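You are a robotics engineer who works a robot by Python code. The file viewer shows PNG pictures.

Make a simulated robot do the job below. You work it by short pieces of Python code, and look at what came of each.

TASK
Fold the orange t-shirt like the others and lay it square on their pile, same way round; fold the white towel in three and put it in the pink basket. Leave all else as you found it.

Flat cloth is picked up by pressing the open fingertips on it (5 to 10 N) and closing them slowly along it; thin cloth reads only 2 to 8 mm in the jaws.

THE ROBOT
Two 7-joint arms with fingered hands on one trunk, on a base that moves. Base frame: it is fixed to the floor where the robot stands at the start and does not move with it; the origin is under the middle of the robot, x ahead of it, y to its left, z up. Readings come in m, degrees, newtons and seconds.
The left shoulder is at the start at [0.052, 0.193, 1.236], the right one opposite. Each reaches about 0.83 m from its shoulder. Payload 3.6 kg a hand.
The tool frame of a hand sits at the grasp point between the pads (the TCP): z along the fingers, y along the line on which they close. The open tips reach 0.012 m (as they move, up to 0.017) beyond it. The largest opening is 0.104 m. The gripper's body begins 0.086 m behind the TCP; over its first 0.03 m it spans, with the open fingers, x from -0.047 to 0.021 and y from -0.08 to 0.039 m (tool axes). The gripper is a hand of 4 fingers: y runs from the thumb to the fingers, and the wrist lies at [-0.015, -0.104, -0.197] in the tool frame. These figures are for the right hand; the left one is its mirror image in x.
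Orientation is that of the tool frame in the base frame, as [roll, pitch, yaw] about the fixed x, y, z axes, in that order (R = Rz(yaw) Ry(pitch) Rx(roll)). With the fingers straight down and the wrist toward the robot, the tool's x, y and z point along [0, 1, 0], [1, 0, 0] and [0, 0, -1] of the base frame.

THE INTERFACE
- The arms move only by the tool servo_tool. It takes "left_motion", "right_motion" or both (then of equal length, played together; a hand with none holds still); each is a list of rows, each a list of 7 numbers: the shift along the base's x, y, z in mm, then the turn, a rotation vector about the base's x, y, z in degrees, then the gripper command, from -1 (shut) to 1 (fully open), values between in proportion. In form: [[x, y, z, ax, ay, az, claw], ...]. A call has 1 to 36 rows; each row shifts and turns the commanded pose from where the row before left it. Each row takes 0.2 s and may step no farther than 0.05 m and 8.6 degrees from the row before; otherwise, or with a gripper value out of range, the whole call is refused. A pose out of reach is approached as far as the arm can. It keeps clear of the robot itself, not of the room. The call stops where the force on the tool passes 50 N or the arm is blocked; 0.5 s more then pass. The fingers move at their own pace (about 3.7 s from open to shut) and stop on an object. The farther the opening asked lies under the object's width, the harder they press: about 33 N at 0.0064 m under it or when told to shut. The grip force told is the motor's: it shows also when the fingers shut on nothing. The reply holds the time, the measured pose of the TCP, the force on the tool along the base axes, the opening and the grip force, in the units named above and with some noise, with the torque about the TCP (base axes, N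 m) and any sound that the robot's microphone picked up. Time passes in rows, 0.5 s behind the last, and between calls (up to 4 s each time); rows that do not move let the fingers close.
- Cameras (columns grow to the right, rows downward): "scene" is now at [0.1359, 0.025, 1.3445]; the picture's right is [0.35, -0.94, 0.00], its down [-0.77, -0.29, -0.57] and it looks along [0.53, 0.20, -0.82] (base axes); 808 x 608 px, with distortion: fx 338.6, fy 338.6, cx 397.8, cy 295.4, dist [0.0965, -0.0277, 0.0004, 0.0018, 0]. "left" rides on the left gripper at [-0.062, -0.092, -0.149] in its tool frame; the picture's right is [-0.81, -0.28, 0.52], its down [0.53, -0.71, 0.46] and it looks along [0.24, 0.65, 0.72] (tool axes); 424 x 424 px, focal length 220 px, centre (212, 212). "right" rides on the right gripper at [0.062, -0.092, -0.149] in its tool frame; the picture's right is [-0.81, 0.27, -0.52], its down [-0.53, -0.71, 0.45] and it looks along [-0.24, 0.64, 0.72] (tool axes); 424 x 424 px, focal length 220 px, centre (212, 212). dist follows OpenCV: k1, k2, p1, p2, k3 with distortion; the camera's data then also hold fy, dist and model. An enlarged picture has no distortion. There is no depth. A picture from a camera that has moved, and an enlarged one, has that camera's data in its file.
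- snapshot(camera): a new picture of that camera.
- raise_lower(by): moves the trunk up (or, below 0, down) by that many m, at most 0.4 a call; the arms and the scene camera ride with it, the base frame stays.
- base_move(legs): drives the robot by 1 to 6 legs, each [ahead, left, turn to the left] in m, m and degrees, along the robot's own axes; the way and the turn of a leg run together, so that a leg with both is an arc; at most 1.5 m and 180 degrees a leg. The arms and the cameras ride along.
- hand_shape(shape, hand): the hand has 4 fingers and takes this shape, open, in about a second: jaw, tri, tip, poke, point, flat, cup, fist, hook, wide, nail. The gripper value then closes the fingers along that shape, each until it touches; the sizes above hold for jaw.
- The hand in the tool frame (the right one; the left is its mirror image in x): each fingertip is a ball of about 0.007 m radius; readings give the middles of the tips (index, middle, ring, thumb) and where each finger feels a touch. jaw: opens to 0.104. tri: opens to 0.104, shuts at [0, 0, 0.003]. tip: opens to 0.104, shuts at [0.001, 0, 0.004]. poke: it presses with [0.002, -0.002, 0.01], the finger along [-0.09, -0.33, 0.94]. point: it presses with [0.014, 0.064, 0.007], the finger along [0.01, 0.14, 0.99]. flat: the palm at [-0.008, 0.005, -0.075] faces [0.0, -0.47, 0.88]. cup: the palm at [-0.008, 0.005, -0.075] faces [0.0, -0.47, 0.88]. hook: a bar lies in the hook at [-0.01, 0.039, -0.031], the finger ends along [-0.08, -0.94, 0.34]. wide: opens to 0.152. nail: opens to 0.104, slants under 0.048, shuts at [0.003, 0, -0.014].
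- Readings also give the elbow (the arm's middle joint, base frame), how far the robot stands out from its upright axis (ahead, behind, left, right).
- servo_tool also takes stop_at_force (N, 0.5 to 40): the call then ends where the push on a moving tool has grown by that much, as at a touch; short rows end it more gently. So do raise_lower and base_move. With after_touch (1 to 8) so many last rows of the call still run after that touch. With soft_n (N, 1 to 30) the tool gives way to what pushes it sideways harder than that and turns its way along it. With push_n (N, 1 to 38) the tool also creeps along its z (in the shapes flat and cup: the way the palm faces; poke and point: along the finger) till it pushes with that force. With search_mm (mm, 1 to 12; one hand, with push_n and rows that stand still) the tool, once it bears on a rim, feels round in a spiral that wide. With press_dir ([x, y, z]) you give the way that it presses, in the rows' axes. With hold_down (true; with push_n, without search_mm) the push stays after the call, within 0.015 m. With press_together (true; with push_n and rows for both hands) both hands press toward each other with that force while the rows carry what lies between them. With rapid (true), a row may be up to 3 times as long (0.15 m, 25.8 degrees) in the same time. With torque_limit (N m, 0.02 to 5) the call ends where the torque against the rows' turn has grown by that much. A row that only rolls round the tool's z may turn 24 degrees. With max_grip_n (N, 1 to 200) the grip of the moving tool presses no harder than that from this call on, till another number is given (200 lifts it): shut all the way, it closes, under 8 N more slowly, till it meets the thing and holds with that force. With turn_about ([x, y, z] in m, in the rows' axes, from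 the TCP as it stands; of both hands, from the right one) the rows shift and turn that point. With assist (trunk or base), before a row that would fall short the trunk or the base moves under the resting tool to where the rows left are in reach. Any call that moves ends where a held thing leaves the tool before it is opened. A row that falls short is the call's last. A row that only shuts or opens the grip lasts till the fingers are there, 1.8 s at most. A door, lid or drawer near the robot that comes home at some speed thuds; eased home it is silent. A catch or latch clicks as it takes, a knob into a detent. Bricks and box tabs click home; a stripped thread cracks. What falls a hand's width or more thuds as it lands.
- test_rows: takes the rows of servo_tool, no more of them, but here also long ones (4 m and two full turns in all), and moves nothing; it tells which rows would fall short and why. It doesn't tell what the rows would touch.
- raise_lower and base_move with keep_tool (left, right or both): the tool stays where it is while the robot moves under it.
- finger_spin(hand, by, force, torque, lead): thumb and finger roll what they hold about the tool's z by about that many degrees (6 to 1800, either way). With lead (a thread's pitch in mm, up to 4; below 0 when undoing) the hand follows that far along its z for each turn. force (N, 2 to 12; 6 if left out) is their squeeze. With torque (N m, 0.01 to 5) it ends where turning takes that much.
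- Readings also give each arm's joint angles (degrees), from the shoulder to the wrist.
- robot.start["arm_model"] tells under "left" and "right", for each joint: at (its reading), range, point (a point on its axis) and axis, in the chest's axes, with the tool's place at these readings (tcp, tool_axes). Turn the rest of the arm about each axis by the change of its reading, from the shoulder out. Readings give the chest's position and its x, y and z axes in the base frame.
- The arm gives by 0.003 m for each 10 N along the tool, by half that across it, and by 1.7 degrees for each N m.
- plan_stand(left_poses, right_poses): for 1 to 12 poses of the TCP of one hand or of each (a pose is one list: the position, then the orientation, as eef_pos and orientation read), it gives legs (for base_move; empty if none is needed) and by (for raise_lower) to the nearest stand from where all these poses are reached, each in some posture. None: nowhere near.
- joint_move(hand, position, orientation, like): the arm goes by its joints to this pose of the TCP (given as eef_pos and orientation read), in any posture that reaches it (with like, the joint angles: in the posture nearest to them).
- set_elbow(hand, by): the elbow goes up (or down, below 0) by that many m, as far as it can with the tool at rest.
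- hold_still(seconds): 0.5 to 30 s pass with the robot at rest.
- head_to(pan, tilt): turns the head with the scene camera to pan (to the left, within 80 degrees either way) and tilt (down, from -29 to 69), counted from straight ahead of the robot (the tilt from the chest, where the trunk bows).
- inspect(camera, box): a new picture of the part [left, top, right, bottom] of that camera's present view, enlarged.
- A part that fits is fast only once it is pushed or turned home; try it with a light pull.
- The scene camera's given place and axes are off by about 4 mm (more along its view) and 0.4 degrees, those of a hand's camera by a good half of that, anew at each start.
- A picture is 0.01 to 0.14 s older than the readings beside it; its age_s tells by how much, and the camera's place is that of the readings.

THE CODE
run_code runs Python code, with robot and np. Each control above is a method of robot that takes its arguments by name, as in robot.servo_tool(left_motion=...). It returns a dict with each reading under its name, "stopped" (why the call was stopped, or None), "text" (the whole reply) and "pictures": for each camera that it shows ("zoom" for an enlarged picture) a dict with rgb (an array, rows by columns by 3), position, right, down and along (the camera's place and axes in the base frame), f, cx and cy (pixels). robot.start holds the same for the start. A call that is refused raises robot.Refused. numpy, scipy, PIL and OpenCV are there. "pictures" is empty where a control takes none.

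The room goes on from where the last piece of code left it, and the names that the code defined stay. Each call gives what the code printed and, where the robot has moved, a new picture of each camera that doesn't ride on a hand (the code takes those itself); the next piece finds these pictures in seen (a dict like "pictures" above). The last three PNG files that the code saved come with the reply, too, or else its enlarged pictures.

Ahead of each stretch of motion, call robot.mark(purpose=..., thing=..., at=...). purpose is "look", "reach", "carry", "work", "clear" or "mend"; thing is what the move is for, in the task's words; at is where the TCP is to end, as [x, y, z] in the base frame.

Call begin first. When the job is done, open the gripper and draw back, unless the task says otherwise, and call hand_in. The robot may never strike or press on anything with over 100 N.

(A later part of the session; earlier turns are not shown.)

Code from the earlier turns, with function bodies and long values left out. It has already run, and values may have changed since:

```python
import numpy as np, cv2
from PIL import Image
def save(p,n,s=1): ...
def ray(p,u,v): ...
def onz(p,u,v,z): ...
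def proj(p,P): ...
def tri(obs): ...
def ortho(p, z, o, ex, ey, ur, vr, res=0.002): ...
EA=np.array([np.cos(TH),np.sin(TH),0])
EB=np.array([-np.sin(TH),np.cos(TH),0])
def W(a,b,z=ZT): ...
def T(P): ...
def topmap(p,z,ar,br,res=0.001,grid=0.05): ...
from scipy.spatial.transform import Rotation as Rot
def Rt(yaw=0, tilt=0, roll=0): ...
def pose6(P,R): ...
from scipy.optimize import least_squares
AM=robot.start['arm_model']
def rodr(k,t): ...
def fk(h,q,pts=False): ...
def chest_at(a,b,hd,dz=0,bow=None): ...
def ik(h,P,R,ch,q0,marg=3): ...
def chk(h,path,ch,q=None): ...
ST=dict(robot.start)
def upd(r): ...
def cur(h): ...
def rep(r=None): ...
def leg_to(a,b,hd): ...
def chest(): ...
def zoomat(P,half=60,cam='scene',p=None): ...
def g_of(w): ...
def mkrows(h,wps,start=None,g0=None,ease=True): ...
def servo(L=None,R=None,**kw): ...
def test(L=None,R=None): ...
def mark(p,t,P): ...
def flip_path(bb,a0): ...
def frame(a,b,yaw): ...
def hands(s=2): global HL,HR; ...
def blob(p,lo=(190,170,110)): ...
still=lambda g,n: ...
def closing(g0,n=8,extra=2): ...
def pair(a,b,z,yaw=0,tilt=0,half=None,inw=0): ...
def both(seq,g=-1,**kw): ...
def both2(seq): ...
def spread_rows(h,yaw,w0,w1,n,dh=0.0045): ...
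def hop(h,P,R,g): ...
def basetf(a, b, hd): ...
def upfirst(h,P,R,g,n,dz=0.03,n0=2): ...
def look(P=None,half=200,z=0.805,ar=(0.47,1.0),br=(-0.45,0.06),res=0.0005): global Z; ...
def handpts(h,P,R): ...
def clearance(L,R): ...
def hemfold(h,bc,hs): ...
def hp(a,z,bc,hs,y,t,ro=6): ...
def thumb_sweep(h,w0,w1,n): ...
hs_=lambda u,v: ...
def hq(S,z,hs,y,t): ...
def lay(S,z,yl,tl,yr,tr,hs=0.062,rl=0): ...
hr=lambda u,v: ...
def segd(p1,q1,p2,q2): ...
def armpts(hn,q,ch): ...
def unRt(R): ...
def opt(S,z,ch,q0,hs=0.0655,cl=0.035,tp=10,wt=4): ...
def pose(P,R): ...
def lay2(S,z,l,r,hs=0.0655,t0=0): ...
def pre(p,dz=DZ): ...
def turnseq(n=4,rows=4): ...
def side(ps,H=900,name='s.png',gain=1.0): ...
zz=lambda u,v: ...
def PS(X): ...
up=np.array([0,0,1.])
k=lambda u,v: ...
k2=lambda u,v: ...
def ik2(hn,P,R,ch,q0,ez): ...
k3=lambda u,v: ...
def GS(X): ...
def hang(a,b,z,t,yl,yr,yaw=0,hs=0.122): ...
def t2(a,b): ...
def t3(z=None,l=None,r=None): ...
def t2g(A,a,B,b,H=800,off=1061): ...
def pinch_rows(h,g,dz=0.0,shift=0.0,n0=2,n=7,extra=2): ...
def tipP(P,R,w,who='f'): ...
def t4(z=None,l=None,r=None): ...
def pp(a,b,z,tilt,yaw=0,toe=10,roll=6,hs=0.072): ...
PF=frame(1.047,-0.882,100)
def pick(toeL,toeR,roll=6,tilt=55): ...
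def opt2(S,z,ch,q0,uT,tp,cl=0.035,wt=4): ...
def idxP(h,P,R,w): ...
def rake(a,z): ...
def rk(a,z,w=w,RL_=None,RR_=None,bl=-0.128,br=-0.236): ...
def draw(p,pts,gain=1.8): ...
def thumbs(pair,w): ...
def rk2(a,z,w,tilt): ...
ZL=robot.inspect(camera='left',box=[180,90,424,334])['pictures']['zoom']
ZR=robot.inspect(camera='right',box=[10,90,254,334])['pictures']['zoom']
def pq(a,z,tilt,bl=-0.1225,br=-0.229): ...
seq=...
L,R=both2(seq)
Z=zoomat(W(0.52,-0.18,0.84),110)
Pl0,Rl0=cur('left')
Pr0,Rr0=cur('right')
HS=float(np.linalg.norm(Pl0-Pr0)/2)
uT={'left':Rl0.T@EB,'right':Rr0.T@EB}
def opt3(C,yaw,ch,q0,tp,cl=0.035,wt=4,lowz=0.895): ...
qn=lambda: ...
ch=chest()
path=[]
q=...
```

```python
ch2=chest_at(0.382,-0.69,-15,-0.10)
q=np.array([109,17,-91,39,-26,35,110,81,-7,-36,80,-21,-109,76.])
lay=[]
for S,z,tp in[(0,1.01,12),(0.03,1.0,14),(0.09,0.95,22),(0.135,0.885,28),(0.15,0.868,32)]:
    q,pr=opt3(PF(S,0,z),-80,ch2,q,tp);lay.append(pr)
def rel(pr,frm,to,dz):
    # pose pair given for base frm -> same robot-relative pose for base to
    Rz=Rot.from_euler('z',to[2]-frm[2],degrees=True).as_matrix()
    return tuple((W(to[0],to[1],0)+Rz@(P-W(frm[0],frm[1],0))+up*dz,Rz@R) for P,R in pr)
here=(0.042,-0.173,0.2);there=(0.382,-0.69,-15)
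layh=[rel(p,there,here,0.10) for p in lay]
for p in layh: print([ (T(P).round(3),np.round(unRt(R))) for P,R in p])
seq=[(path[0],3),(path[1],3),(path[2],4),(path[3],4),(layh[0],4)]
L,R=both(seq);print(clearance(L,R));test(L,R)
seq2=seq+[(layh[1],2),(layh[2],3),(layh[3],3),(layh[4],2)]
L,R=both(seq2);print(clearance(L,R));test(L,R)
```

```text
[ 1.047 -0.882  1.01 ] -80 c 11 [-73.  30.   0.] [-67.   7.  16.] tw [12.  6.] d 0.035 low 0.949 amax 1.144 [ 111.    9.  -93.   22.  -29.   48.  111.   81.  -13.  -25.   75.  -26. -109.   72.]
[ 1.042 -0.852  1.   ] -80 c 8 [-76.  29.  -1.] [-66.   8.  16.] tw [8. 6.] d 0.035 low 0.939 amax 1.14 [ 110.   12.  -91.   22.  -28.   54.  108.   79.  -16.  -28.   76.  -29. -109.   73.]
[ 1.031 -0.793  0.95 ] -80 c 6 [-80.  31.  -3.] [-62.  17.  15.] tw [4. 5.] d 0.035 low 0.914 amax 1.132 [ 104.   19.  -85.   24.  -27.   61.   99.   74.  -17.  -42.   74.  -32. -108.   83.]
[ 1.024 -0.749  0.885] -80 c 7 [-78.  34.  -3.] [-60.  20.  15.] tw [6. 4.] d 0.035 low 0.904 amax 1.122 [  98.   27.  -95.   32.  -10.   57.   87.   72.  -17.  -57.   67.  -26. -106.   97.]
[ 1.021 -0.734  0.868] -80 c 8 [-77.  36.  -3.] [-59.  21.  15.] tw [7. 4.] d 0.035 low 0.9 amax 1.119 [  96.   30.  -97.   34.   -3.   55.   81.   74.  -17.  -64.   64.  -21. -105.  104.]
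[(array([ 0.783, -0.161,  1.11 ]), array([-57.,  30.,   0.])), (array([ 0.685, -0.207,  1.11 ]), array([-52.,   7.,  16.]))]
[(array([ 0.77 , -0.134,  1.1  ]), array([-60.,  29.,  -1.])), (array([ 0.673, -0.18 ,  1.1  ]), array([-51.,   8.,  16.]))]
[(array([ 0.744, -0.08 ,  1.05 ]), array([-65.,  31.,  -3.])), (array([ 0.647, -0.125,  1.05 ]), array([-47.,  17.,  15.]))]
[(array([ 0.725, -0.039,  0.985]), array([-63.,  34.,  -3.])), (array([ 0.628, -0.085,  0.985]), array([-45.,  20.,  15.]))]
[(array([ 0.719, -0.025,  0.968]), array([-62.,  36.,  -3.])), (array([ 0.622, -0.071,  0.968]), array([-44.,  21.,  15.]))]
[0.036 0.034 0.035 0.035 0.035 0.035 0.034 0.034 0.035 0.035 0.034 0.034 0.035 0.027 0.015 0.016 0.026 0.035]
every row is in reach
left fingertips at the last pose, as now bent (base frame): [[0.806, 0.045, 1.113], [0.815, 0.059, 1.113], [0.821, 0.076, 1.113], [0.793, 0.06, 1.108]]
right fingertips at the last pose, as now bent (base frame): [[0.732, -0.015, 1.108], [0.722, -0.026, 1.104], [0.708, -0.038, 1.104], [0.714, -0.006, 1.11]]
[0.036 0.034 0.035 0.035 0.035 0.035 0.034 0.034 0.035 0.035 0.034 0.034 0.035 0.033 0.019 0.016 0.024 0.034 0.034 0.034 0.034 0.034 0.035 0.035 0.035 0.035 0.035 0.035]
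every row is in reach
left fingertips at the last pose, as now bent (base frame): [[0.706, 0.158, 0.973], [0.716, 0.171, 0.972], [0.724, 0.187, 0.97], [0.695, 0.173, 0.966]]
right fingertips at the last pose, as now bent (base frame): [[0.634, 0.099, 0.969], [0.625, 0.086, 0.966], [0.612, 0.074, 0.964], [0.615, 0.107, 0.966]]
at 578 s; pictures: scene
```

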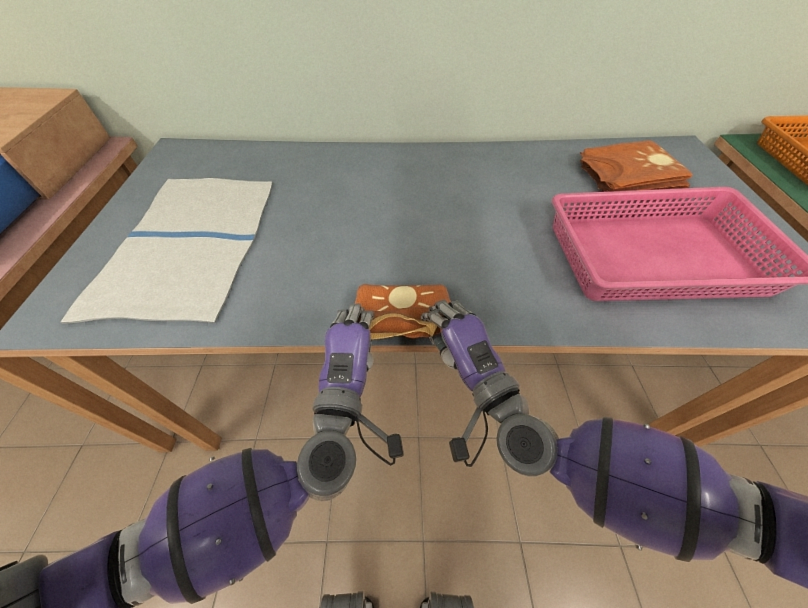

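```python
seq=[(path[0],4),(path[1],4),(path[2],5)]
L,R=both(seq)
mark('carry','orange t-shirt',path[2][1][0])
servo(L,R);rep();hands()
Z=zoomat(W(0.62,-0.18,0.98),130);side([Z],900,'z.png')
```

```text
t 581.7 stopped None base [ 0.0418 -0.1731] 0.2 trunk [-0.463, 0.073]
  l [ 0.6407 -0.1262  1.0598] [158.0, 6.1, 82.0] F [0.1, -0.4, -0.2] w 0.0062 g 32.8 q [75.5, 34.3, -48.5, 106.5, 37.5, -61.5, 36.5]
  r [ 0.6006 -0.2265  1.0591] [148.1, -8.7, 104.7] F [-0.9, -0.7, -1.5] w 0.0062 g 33.0 q [78.5, 35.1, -66.8, 122.9, 2.3, -84.2, 79.6]
at 582 s; pictures: scene, hands.png, z.png
```

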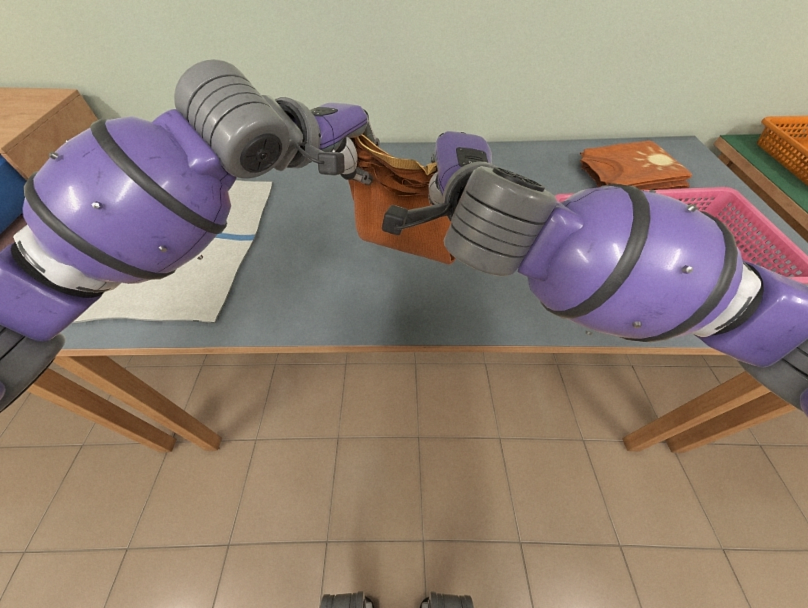

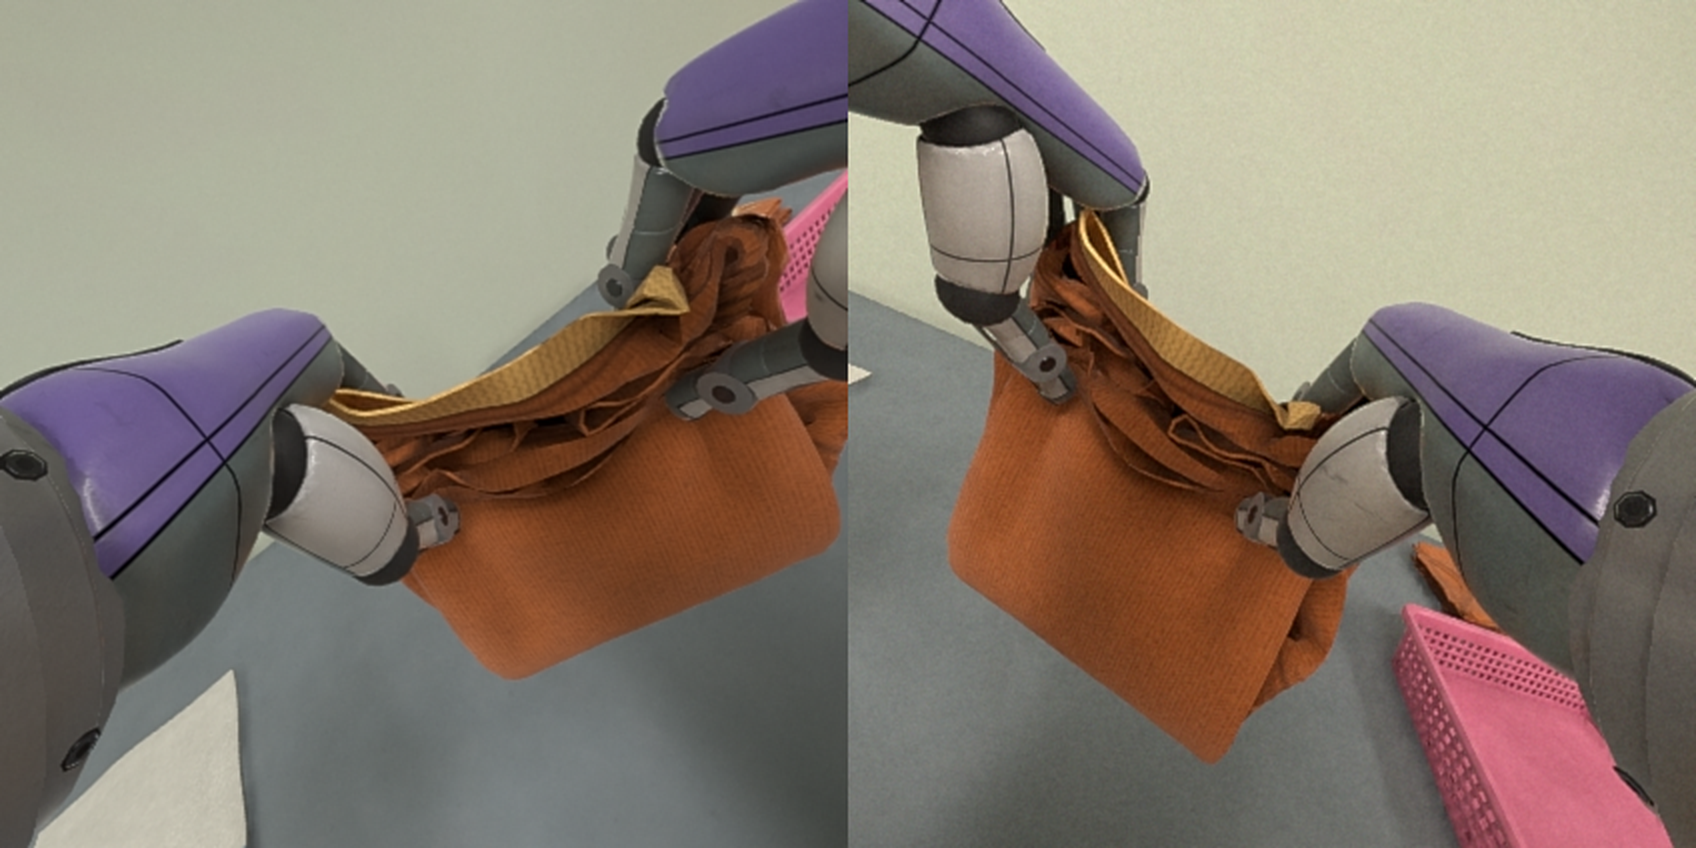

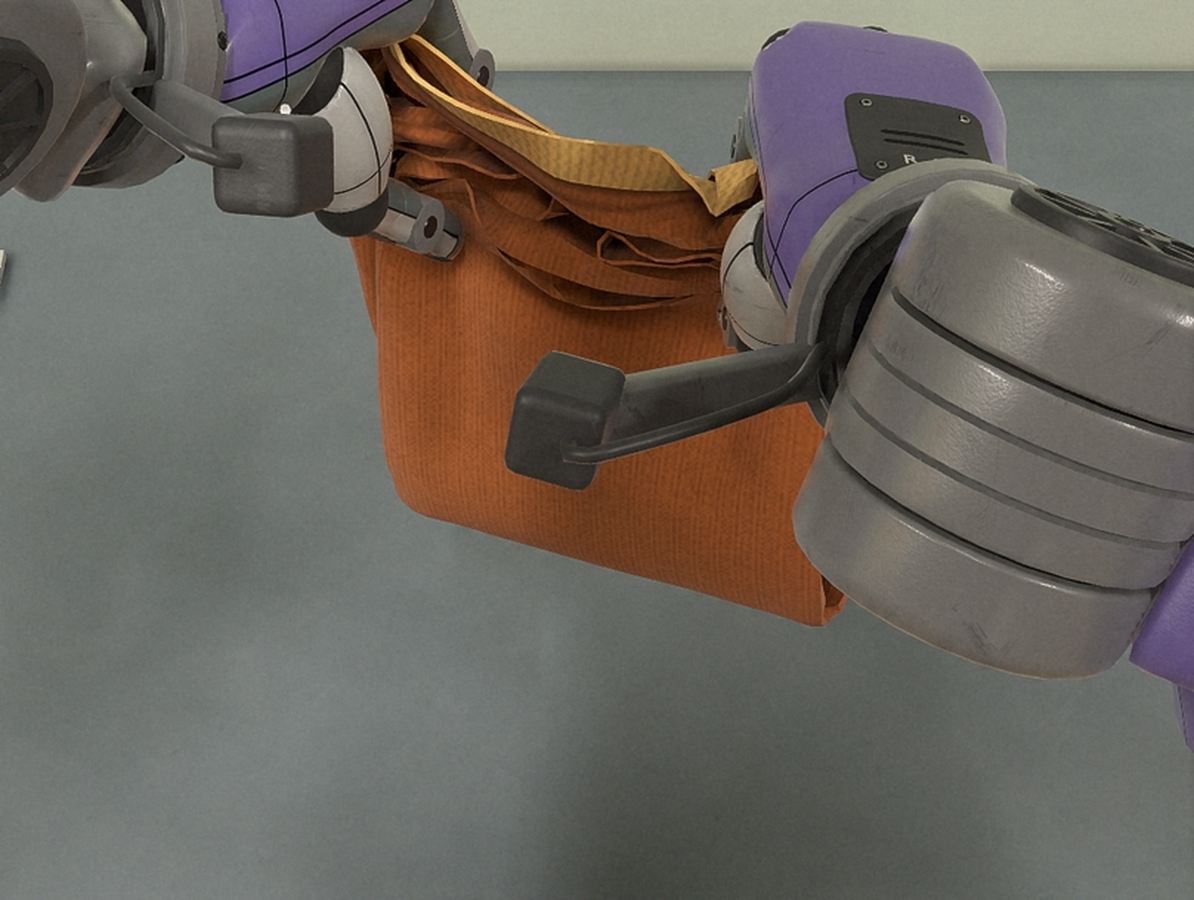

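```python
sz=Z['rgb'].shape[0]/900
cl_=t4((408,505),(510,672),(955,568));cr_=t4((823,622),(832,540),(1212,758))
print(cl_,cr_)
C=(cur('left')[0]+cur('right')[0])/2;print(T(C))
F=frame(T(C)[0],T(C)[1],-22)
for c in(cl_[0],cr_[0]):
    d=W(*c)-C;print('fwd',d@(F(1,0)-F(0,0)),'left',d@(F(0,1)-F(0,0)),'dz',d[2])
```

```text
(array([ 0.652, -0.106,  0.924]), [0.0013, 0.0041, 0.0032]) (array([ 0.579, -0.261,  0.938]), [0.0029, 0.005, 0.0036])
[ 0.6207 -0.1763  1.0595]
fwd 0.0026834324597830375 left 0.07694766621853077 dz -0.13544999999999996
fwd -0.006936966944126224 left -0.09411211255868289 dz -0.12145000000000006
at 582 s; pictures: none, as the robot has not moved
```

```python
ch=chest();q=qn()
q,p4=opt3(W(0.672,-0.178,1.095),-42,ch,q,19,lowz=0.8)
q=np.array([100,15,-70,40,0,20,90,81,5,-40,90,-15,-109,74.])
q,p5=opt3(W(0.705,-0.178,1.105),-55,ch,q,15,lowz=0.8)
hov=layh[1]
hov=tuple((P+up*0.01,R) for P,R in hov)
seq=[(p4,5),(p5,4),(hov,4)]
L,R=both(seq);print(clearance(L,R));test(L,R)
```

```text
[ 0.672 -0.178  1.095] -42 c 5 [-43.  16.  -6.] [-22.  26.  11.] tw [1. 6.] d 0.035 low 1.073 amax 0.759 [  91.   22.  -46.   70.   71.  -62.   -7.   89.   21.  -67.  108.    7. -104.   88.]
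[ 0.705 -0.178  1.105] -55 c 5 [-58.  21.  -6.] [-37.  17.  15.] tw [2. 5.] d 0.035 low 1.013 amax 0.799 [ 115.   16.  -96.   35.  -36.   51.  127.   76.   -2.  -38.   93.  -17. -108.   68.]
[0.034 0.034 0.034 0.035 0.035 0.033 0.032 0.033 0.033 0.03  0.03  0.032 0.035]
every row is in reach
left fingertips at the last pose, as now bent (base frame): [[0.783, 0.068, 1.113], [0.792, 0.081, 1.112], [0.8, 0.099, 1.112], [0.771, 0.082, 1.108]]
right fingertips at the last pose, as now bent (base frame): [[0.71, 0.008, 1.109], [0.7, -0.003, 1.105], [0.687, -0.015, 1.105], [0.693, 0.016, 1.109]]
at 582 s; pictures: scene
```

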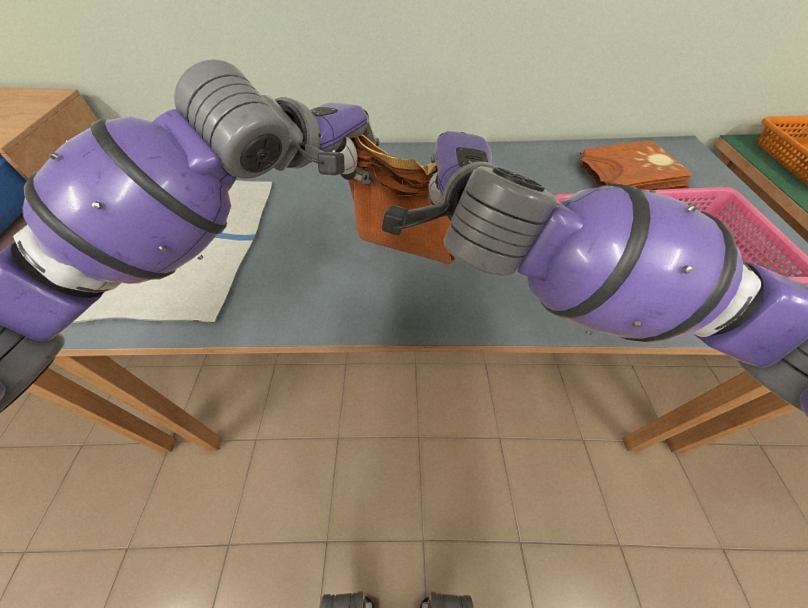

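```python
print(AM['left']['range'],AM['right']['range'])
mark('carry','orange t-shirt',hov[1][0])
servo(L,R);rep();hands()
print(T(np.array(ST['left_elbow'])),T(np.array(ST['right_elbow'])))
```

```text
[[-66.0, 170.0], [-23.0, 147.0], [-147.0, 147.0], [2.0, 144.0], [-164.0, 164.0], [-115.0, 115.0], [-172.0, 172.0]] [[-66.0, 170.0], [-23.0, 147.0], [-147.0, 147.0], [2.0, 144.0], [-164.0, 164.0], [-115.0, 115.0], [-172.0, 172.0]]
t 585.2 stopped None base [ 0.0418 -0.1731] 0.2 trunk [-0.463, 0.073]
  l [ 0.7698 -0.1333  1.1103] [151.5, 1.1, 45.6] F [-0.7, 0.0, 0.0] w 0.005 g 33.0 q [101.3, 9.3, -36.1, 26.5, 93.3, -63.4, -61.5]
  r [ 0.6722 -0.1791  1.11  ] [171.7, -16.4, 54.4] F [-0.2, -0.2, -0.7] w 0.0062 g 32.8 q [93.1, -1.5, -52.7, 75.3, 5.3, -114.6, 95.1]
[0.4048 0.0521 1.202 ] [ 0.3963 -0.3354  1.153 ]
at 585 s; pictures: scene, hands.png
```

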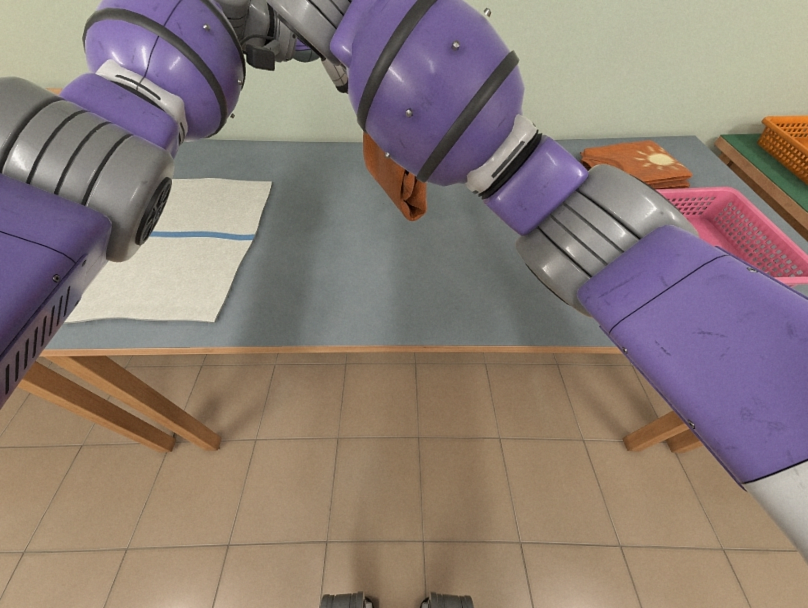

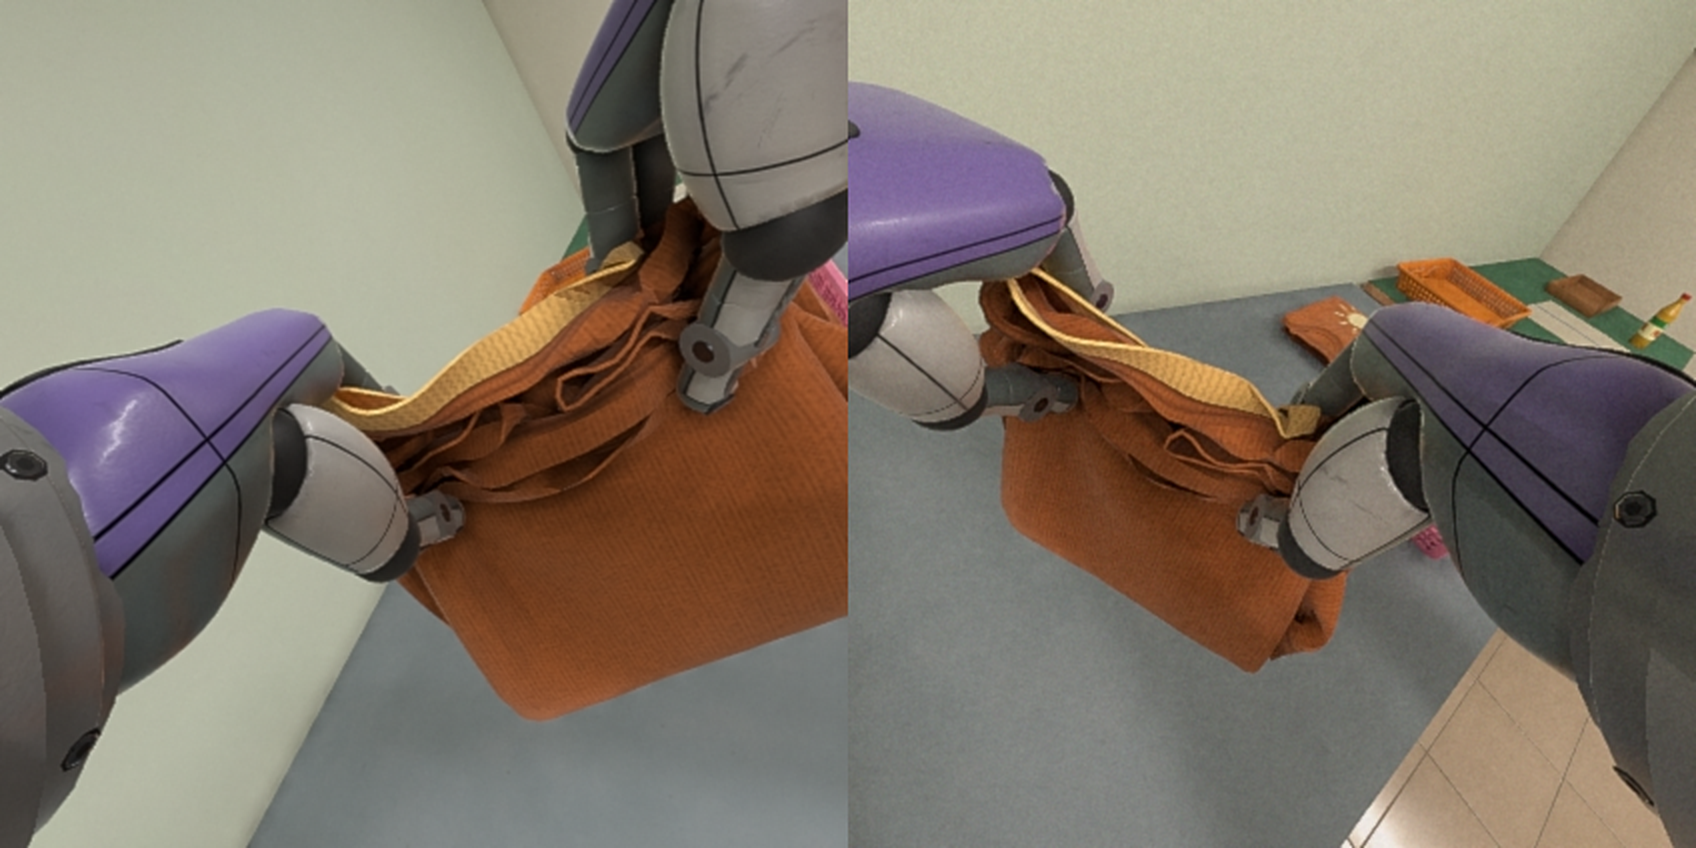

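```python
lg=leg_to(0.378,-0.69,-15);print(lg)
mark('carry','orange t-shirt',lay[1][1][0]+up*0.11)
r=upd(robot.base_move(legs=[lg]));print(r['stopped']);rep();hands()
```

```text
[0.4011687029283319, -0.470701899458469, -15.2]
None
t 590.2 stopped None base [ 0.3811 -0.6907] -15.1 trunk [-0.462, 0.074]
  l [ 1.0894 -0.841   1.1106] [151.6, 1.1, 30.7] F [-0.7, 0.1, -0.1] w 0.0049 g 33.3 q [101.3, 9.3, -36.2, 26.5, 93.2, -63.4, -61.4]
  r [ 0.9833 -0.86    1.1102] [171.6, -16.5, 39.6] F [-0.3, 0.5, -0.4] w 0.0062 g 32.5 q [93.1, -1.4, -52.7, 75.4, 5.3, -114.6, 95.1]
at 591 s; pictures: scene, hands.png
```

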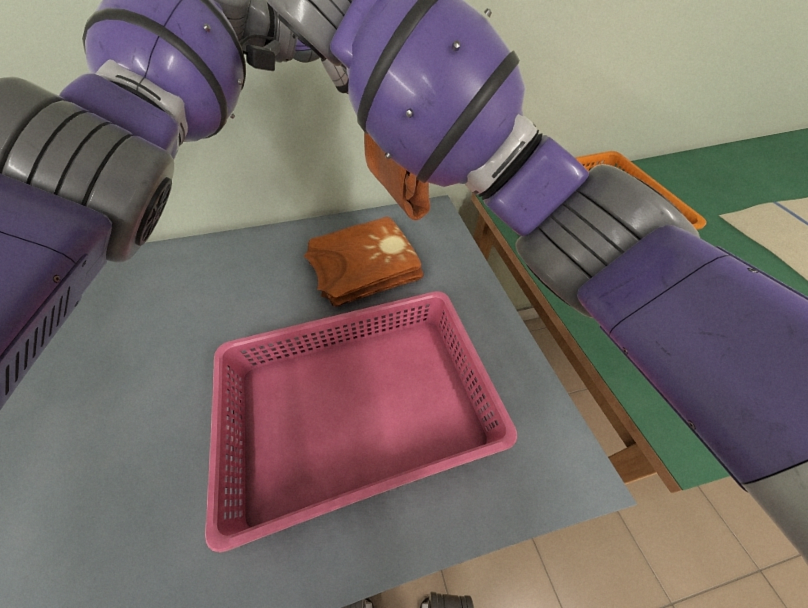

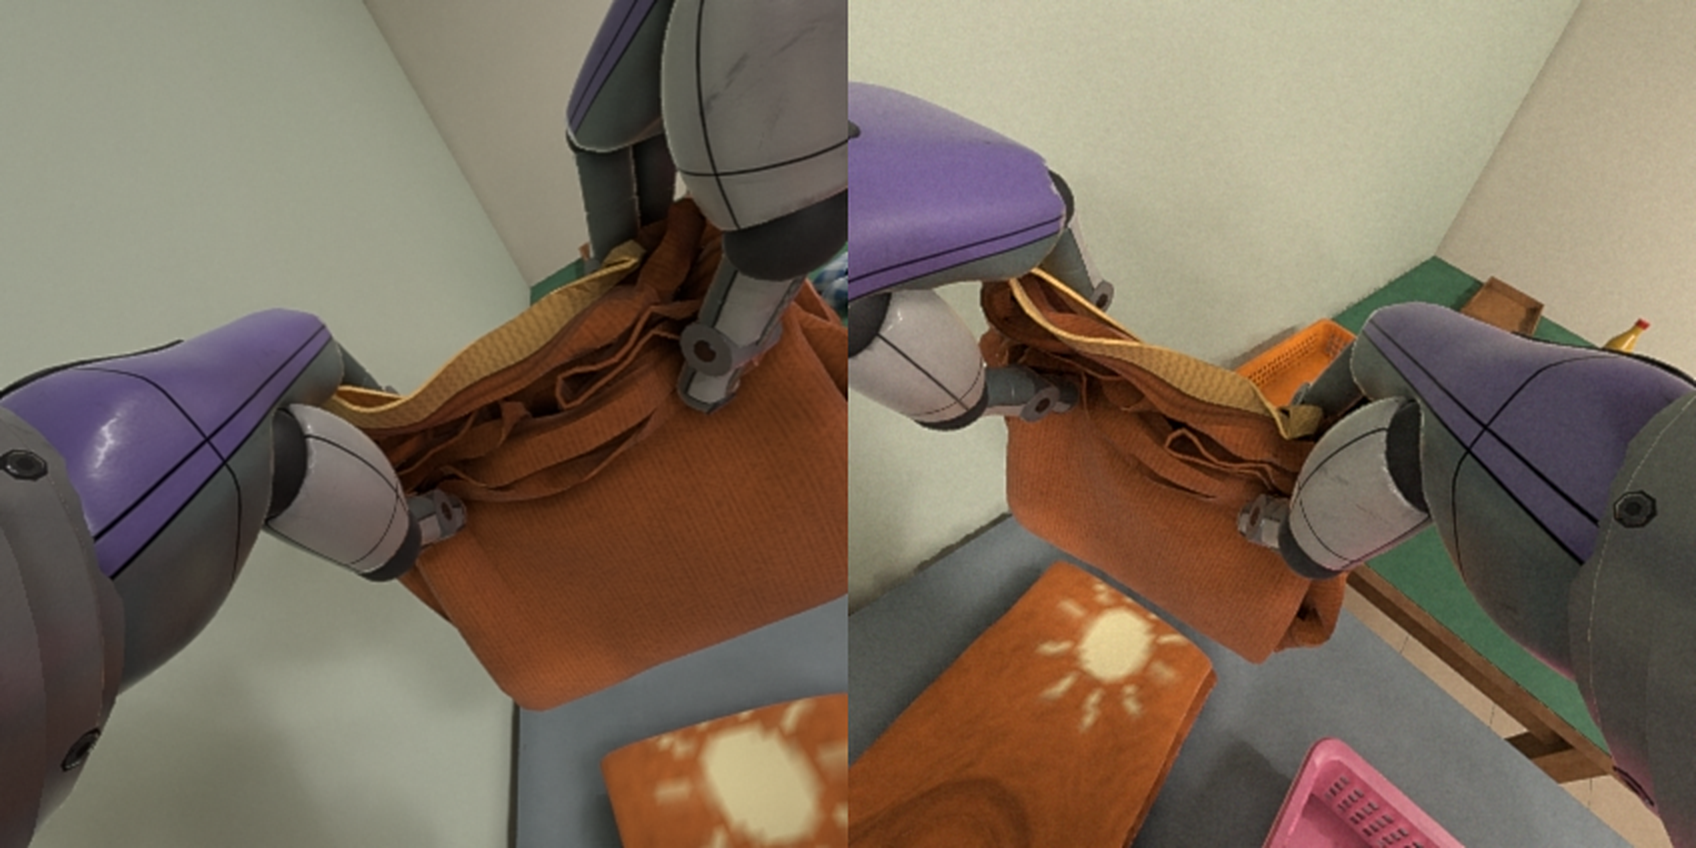

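```python
Z=zoomat(W(1.03,-0.78,0.84),85);sz=Z['rgb'].shape[0]/900
side([Z],900,'z.png',1.4)
ZP=Z;HRp=HR
a_=topmap(Z,0.84,(0.88,1.2),(-0.95,-0.6),0.0004);b_=topmap(HR,0.84,(0.88,1.2),(-0.95,-0.6),0.0004)
Image.fromarray(np.clip(np.hstack([a_,b_])*1.3,0,255).astype(np.uint8)).save('m.png')
```

```text
at 593 s; pictures: z.png, m.png
```

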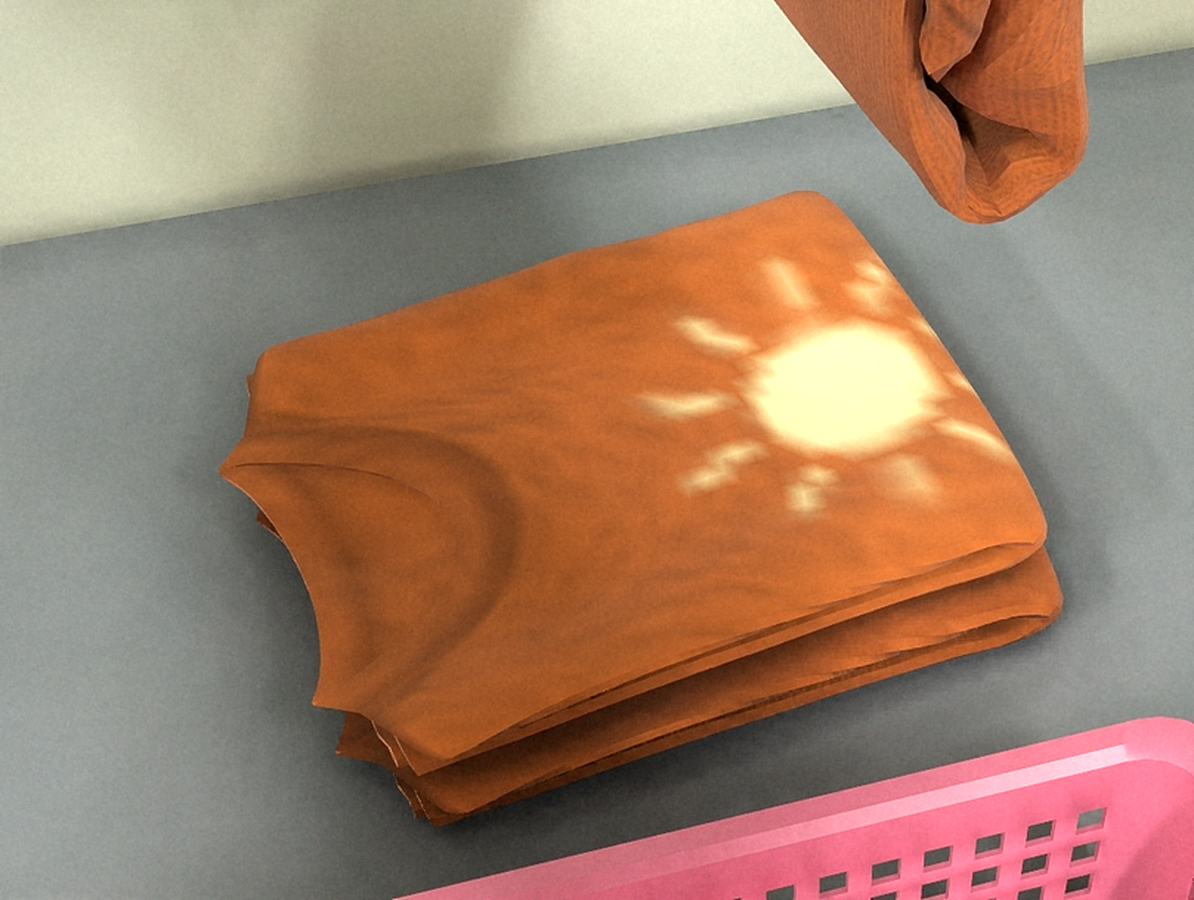

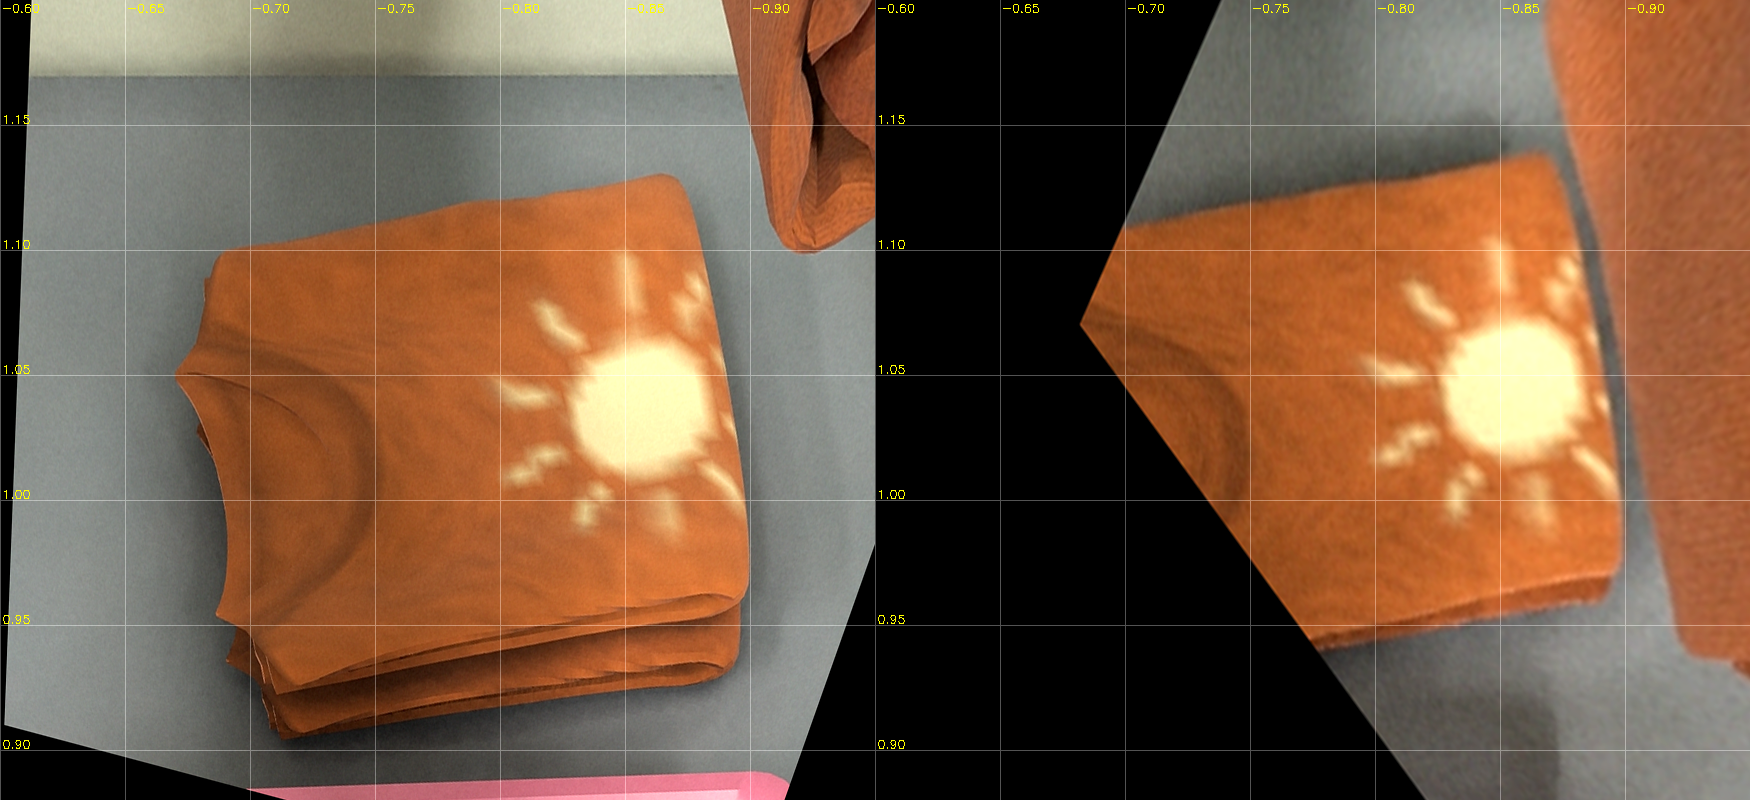

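```python
PF=frame(1.052,-0.887,100.5);TO=-0.008
for dz in(-0.10,-0.13):
    ch2=chest_at(0.381,-0.691,-15.1,dz);q=qn();print(dz)
    for S,z,tp in[(0.0,0.985,14),(0.045,0.955,18),(0.09,0.925,24),(0.125,0.89,30),(0.148,0.864,34)]:
        q,pr=opt3(PF(S,TO,z),-79.5,ch2,q,tp)
```

```text
-0.1
[ 1.06  -0.886  0.985] -79.5 c 13 [-69.  32.   1.] [-67.   8.  16.] tw [15.  7.] d 0.035 low 0.989 amax 1.154 [  99.    5.  -36.   22.   94.  -51.  -66.   92.    1.  -52.   70.    6. -108.   94.]
[ 1.052 -0.841  0.955] -79.5 c 9 [-74.  32.  -0.] [-66.  10.  16.] tw [10.  6.] d 0.035 low 0.971 amax 1.148 [  96.    9.  -34.   22.   98.  -59.  -73.   88.   -3.  -57.   71.    2. -108.   99.]
[ 1.043 -0.797  0.925] -79.5 c 8 [-76.  33.  -2.] [-62.  15.  15.] tw [7. 5.] d 0.035 low 0.956 amax 1.141 [  95.   17.  -55.   23.  126.  -60.  -80.   86.   -8.  -63.   69.   -2. -108.  102.]
[ 1.037 -0.763  0.89 ] -79.5 c 9 [-75.  36.  -2.] [-59.  19.  15.] tw [8. 5.] d 0.035 low 0.922 amax 1.134 [  93.   25.  -76.   29.  154.  -55.  -90.   82.  -12.  -68.   65.   -6. -106.  106.]
[ 1.033 -0.74   0.864] -79.5 c 11 [-74.  37.  -2.] [-58.  20.  16.] tw [10.  5.] d 0.035 low 0.895 amax 1.13 [  90.   28.  -77.   32.  158.  -54.  -94.   80.  -14.  -71.   62.   -8. -103.  109.]
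-0.13
[ 1.06  -0.886  0.985] -79.5 c 13 [-69.  33.   1.] [-67.   8.  16.] tw [14.  6.] d 0.035 low 0.987 amax 1.155 [ 102.    5.  -39.   22.   96.  -53.  -63.   97.    2.  -56.   69.   12. -109.   95.]
[ 1.052 -0.841  0.955] -79.5 c 9 [-74.  32.  -1.] [-65.  11.  16.] tw [10.  6.] d 0.035 low 0.988 amax 1.148 [  99.   10.  -37.   22.  100.  -60.  -70.   99.    0.  -68.   71.   17. -109.  106.]
[ 1.043 -0.797  0.925] -79.5 c 7 [-77.  34.  -3.] [-62.  16.  15.] tw [6. 5.] d 0.035 low 0.962 amax 1.142 [  97.   17.  -49.   23.  119.  -63.  -77.   98.   -5.  -76.   70.   17. -109.  111.]
[ 1.037 -0.763  0.89 ] -79.5 c 8 [-76.  37.  -3.] [-60.  20.  14.] tw [7. 5.] d 0.035 low 0.921 amax 1.135 [  93.   25.  -66.   31.  142.  -58.  -84.   95.  -10.  -82.   66.   13. -108.  114.]
[ 1.033 -0.74   0.864] -79.5 c 9 [-75.  37.  -2.] [-58.  21.  15.] tw [8. 5.] d 0.035 low 0.895 amax 1.13 [  93.   29.  -79.   34.  158.  -55.  -91.   92.  -13.  -84.   63.   11. -106.  117.]
at 593 s; pictures: none, as the robot has not moved
```

```python
mark('carry','orange t-shirt',PF(0.0,TO+HS,0.99))
r=upd(robot.raise_lower(by=-0.10));print(r['stopped']);rep()
ch=chest();q=qn()
q,pr=opt3(PF(0.0,TO,0.99),-79.5,ch,q,14)
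L,R=both([(pr,4)]);print(clearance(L,R));test(L,R)
```

```text
None
t 594.3 stopped None base [ 0.3813 -0.691 ] -15.1 trunk [-0.362, 0.174]
  l [ 1.0895 -0.8418  1.0113] [151.6, 1.2, 30.8] F [-0.8, -0.5, -0.2] w 0.0049 g 33.0 q [99.5, 7.8, -14.3, 47.5, 69.2, -72.4, -50.3]
  r [ 0.9836 -0.8608  1.0107] [171.7, -16.4, 39.7] F [0.1, -0.1, -0.3] w 0.0062 g 32.9 q [114.1, 6.6, -71.4, 82.6, 30.1, -115.1, 112.5]
[ 1.06  -0.886  0.99 ] -79.5 c 9 [-75.  29.  -1.] [-66.   8.  16.] tw [9. 6.] d 0.035 low 1.032 amax 1.157 [ 109.    2.  -13.   22.   71.  -64.  -65.  113.    9.  -73.   78.   30. -108.  110.]
[0.033 0.034 0.034 0.035]
every row is in reach
left fingertips at the last pose, as now bent (base frame): [[1.313, -0.552, 0.992], [1.323, -0.54, 0.991], [1.336, -0.527, 0.991], [1.303, -0.538, 0.986]]
right fingertips at the last pose, as now bent (base frame): [[1.226, -0.592, 0.988], [1.215, -0.601, 0.985], [1.199, -0.609, 0.984], [1.21, -0.579, 0.988]]
at 595 s; pictures: scene
```

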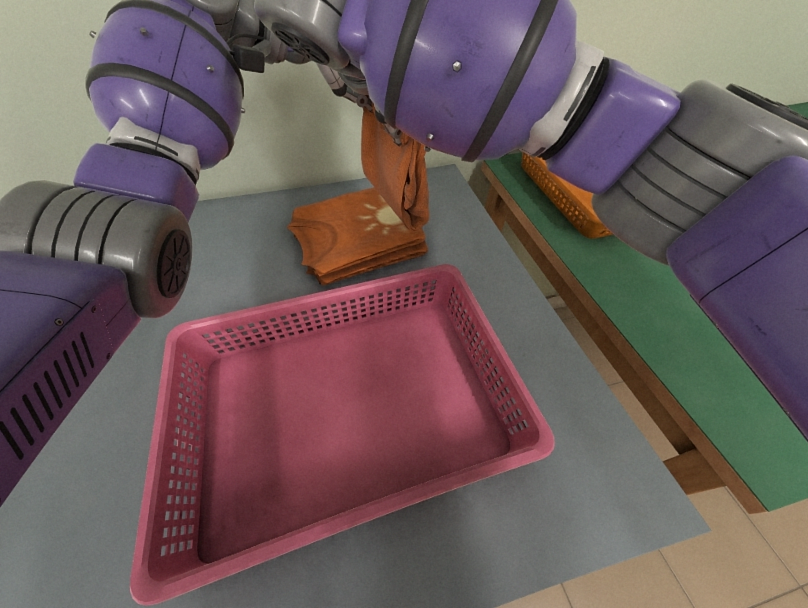

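```python
hands()
Z=zoomat(W(1.03,-0.82,0.88),95);sz=Z['rgb'].shape[0]/900
side([Z],900,'z.png',1.4)
def PT(P):
    d=P-PF(0,0,0);return np.round([d@(PF(1,0,0)-PF(0,0,0)),d@(PF(0,1,0)-PF(0,0,0)),P[2]],3)
print(PT(cur('left')[0]),PT(cur('right')[0]))
```

```text
[ 0.038 -0.045  1.011] [0.038 0.062 1.011]
at 595 s; pictures: hands.png, z.png
```

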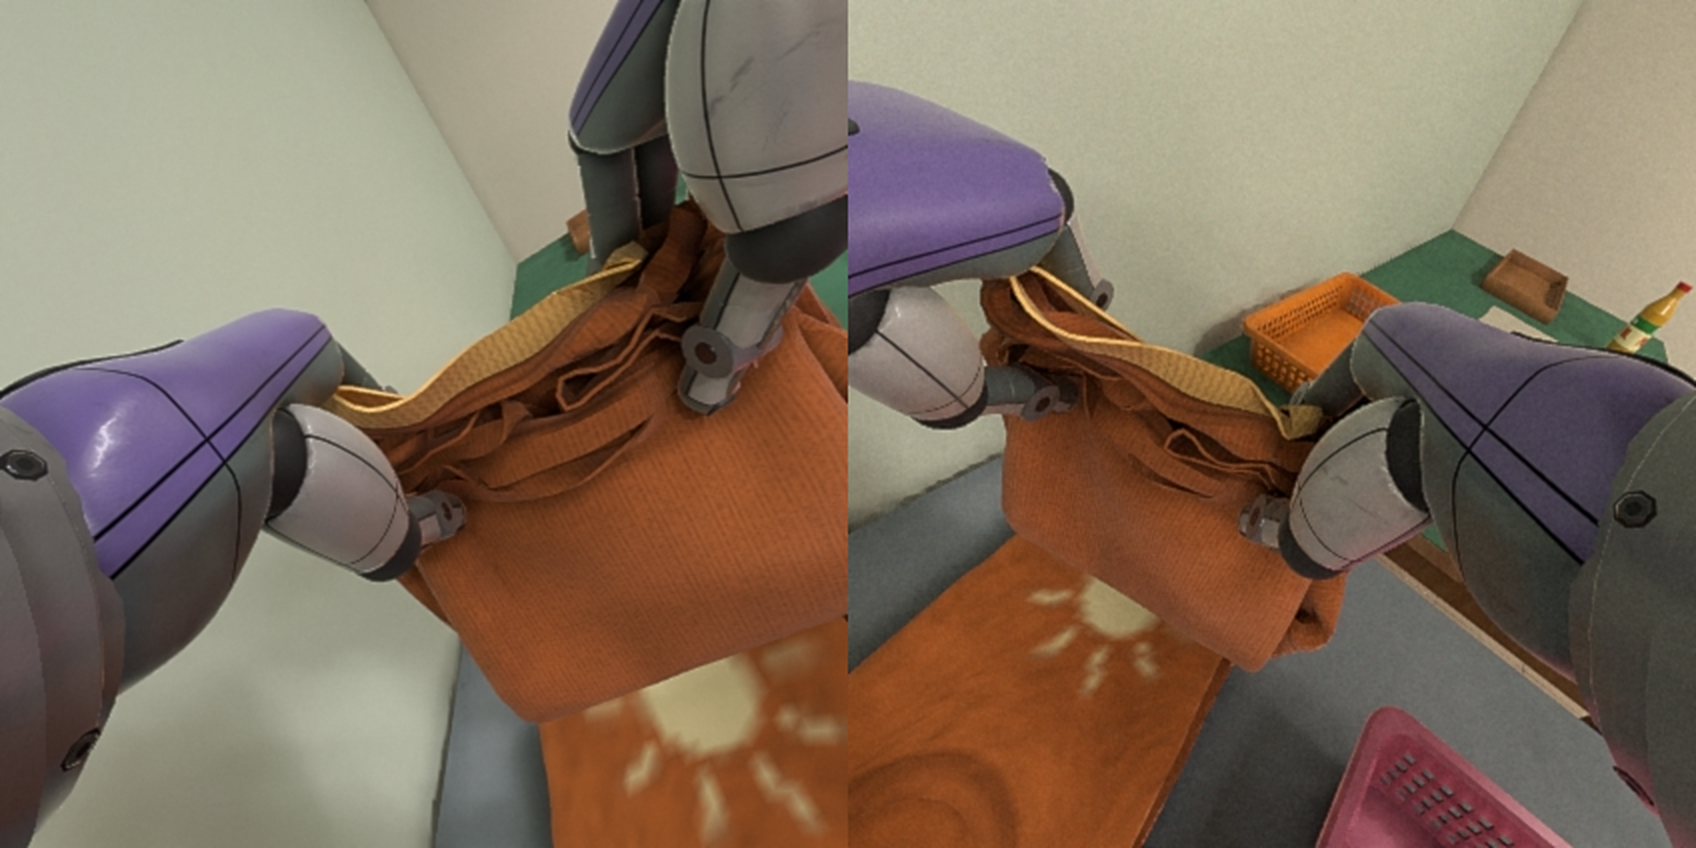

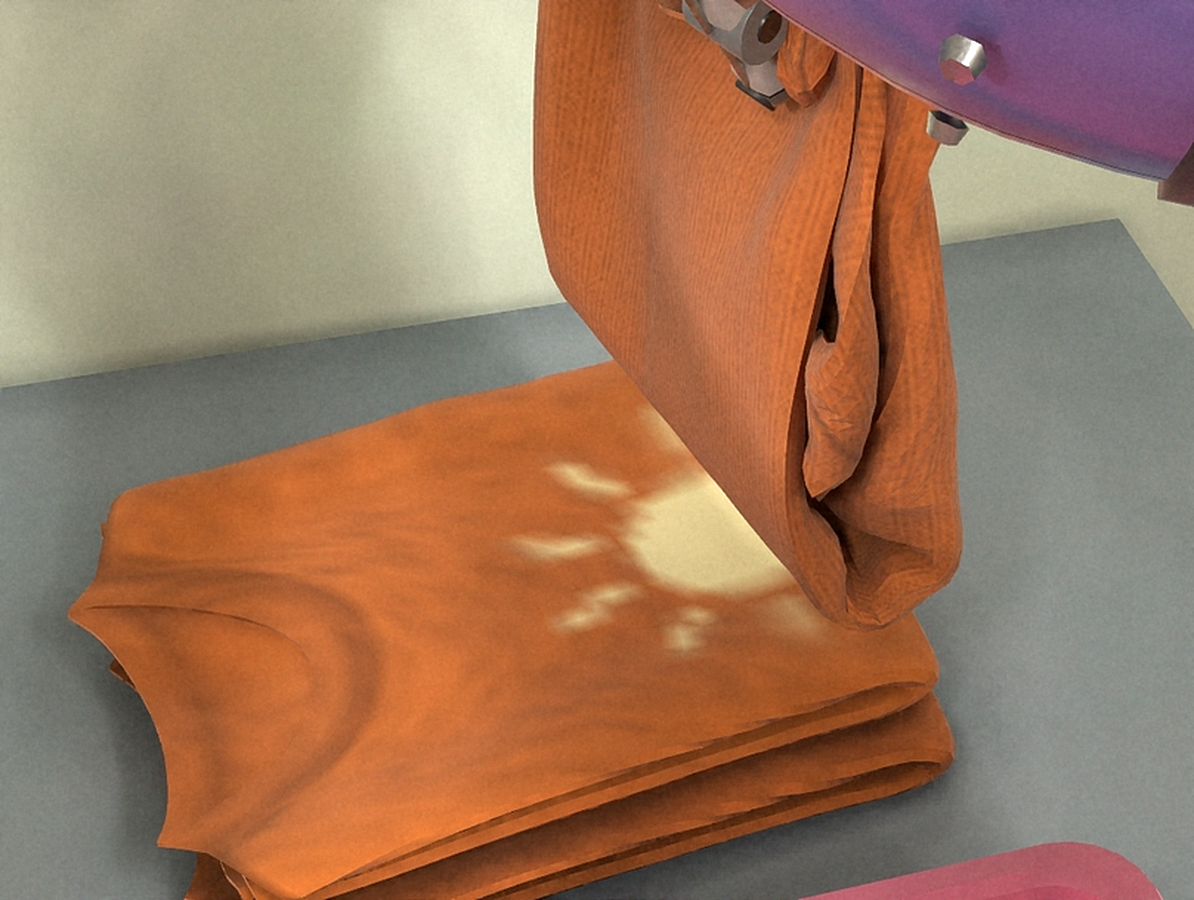

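```python
for nm,args in[('near',((852,622),None,(1256,670))),('far',((562,292),(535,718),(1015,532))),('near chest',((955,570),None,(1328,640))),('inner',((822,498),None,(1300,622)))]:
    X,res=t4(*args);print(nm,PT(W(*X)),res)
# pile corners
for nm,args in[('pile near edge pt',((690,635),None,(1092,685))),('pile ray',((560,547),(708,800),(1062,640)))]:
    X,res=t4(*args);print(nm,PT(W(*X)),res)
```

```text
near [0.041 0.101 0.878] [0.002, 0.002]
far [ 0.048 -0.071  0.875] [0.001, 0.0024, 0.0026]
near chest [0.024 0.127 0.911] [0.0029, 0.0029]
inner [0.041 0.105 0.928] [0.0105, 0.0105]
pile near edge pt [0.066 0.02  0.816] [0.016, 0.016]
pile ray [ 0.075 -0.013  0.831] [0.0004, 0.0005, 0.0007]
at 595 s; pictures: none, as the robot has not moved
```

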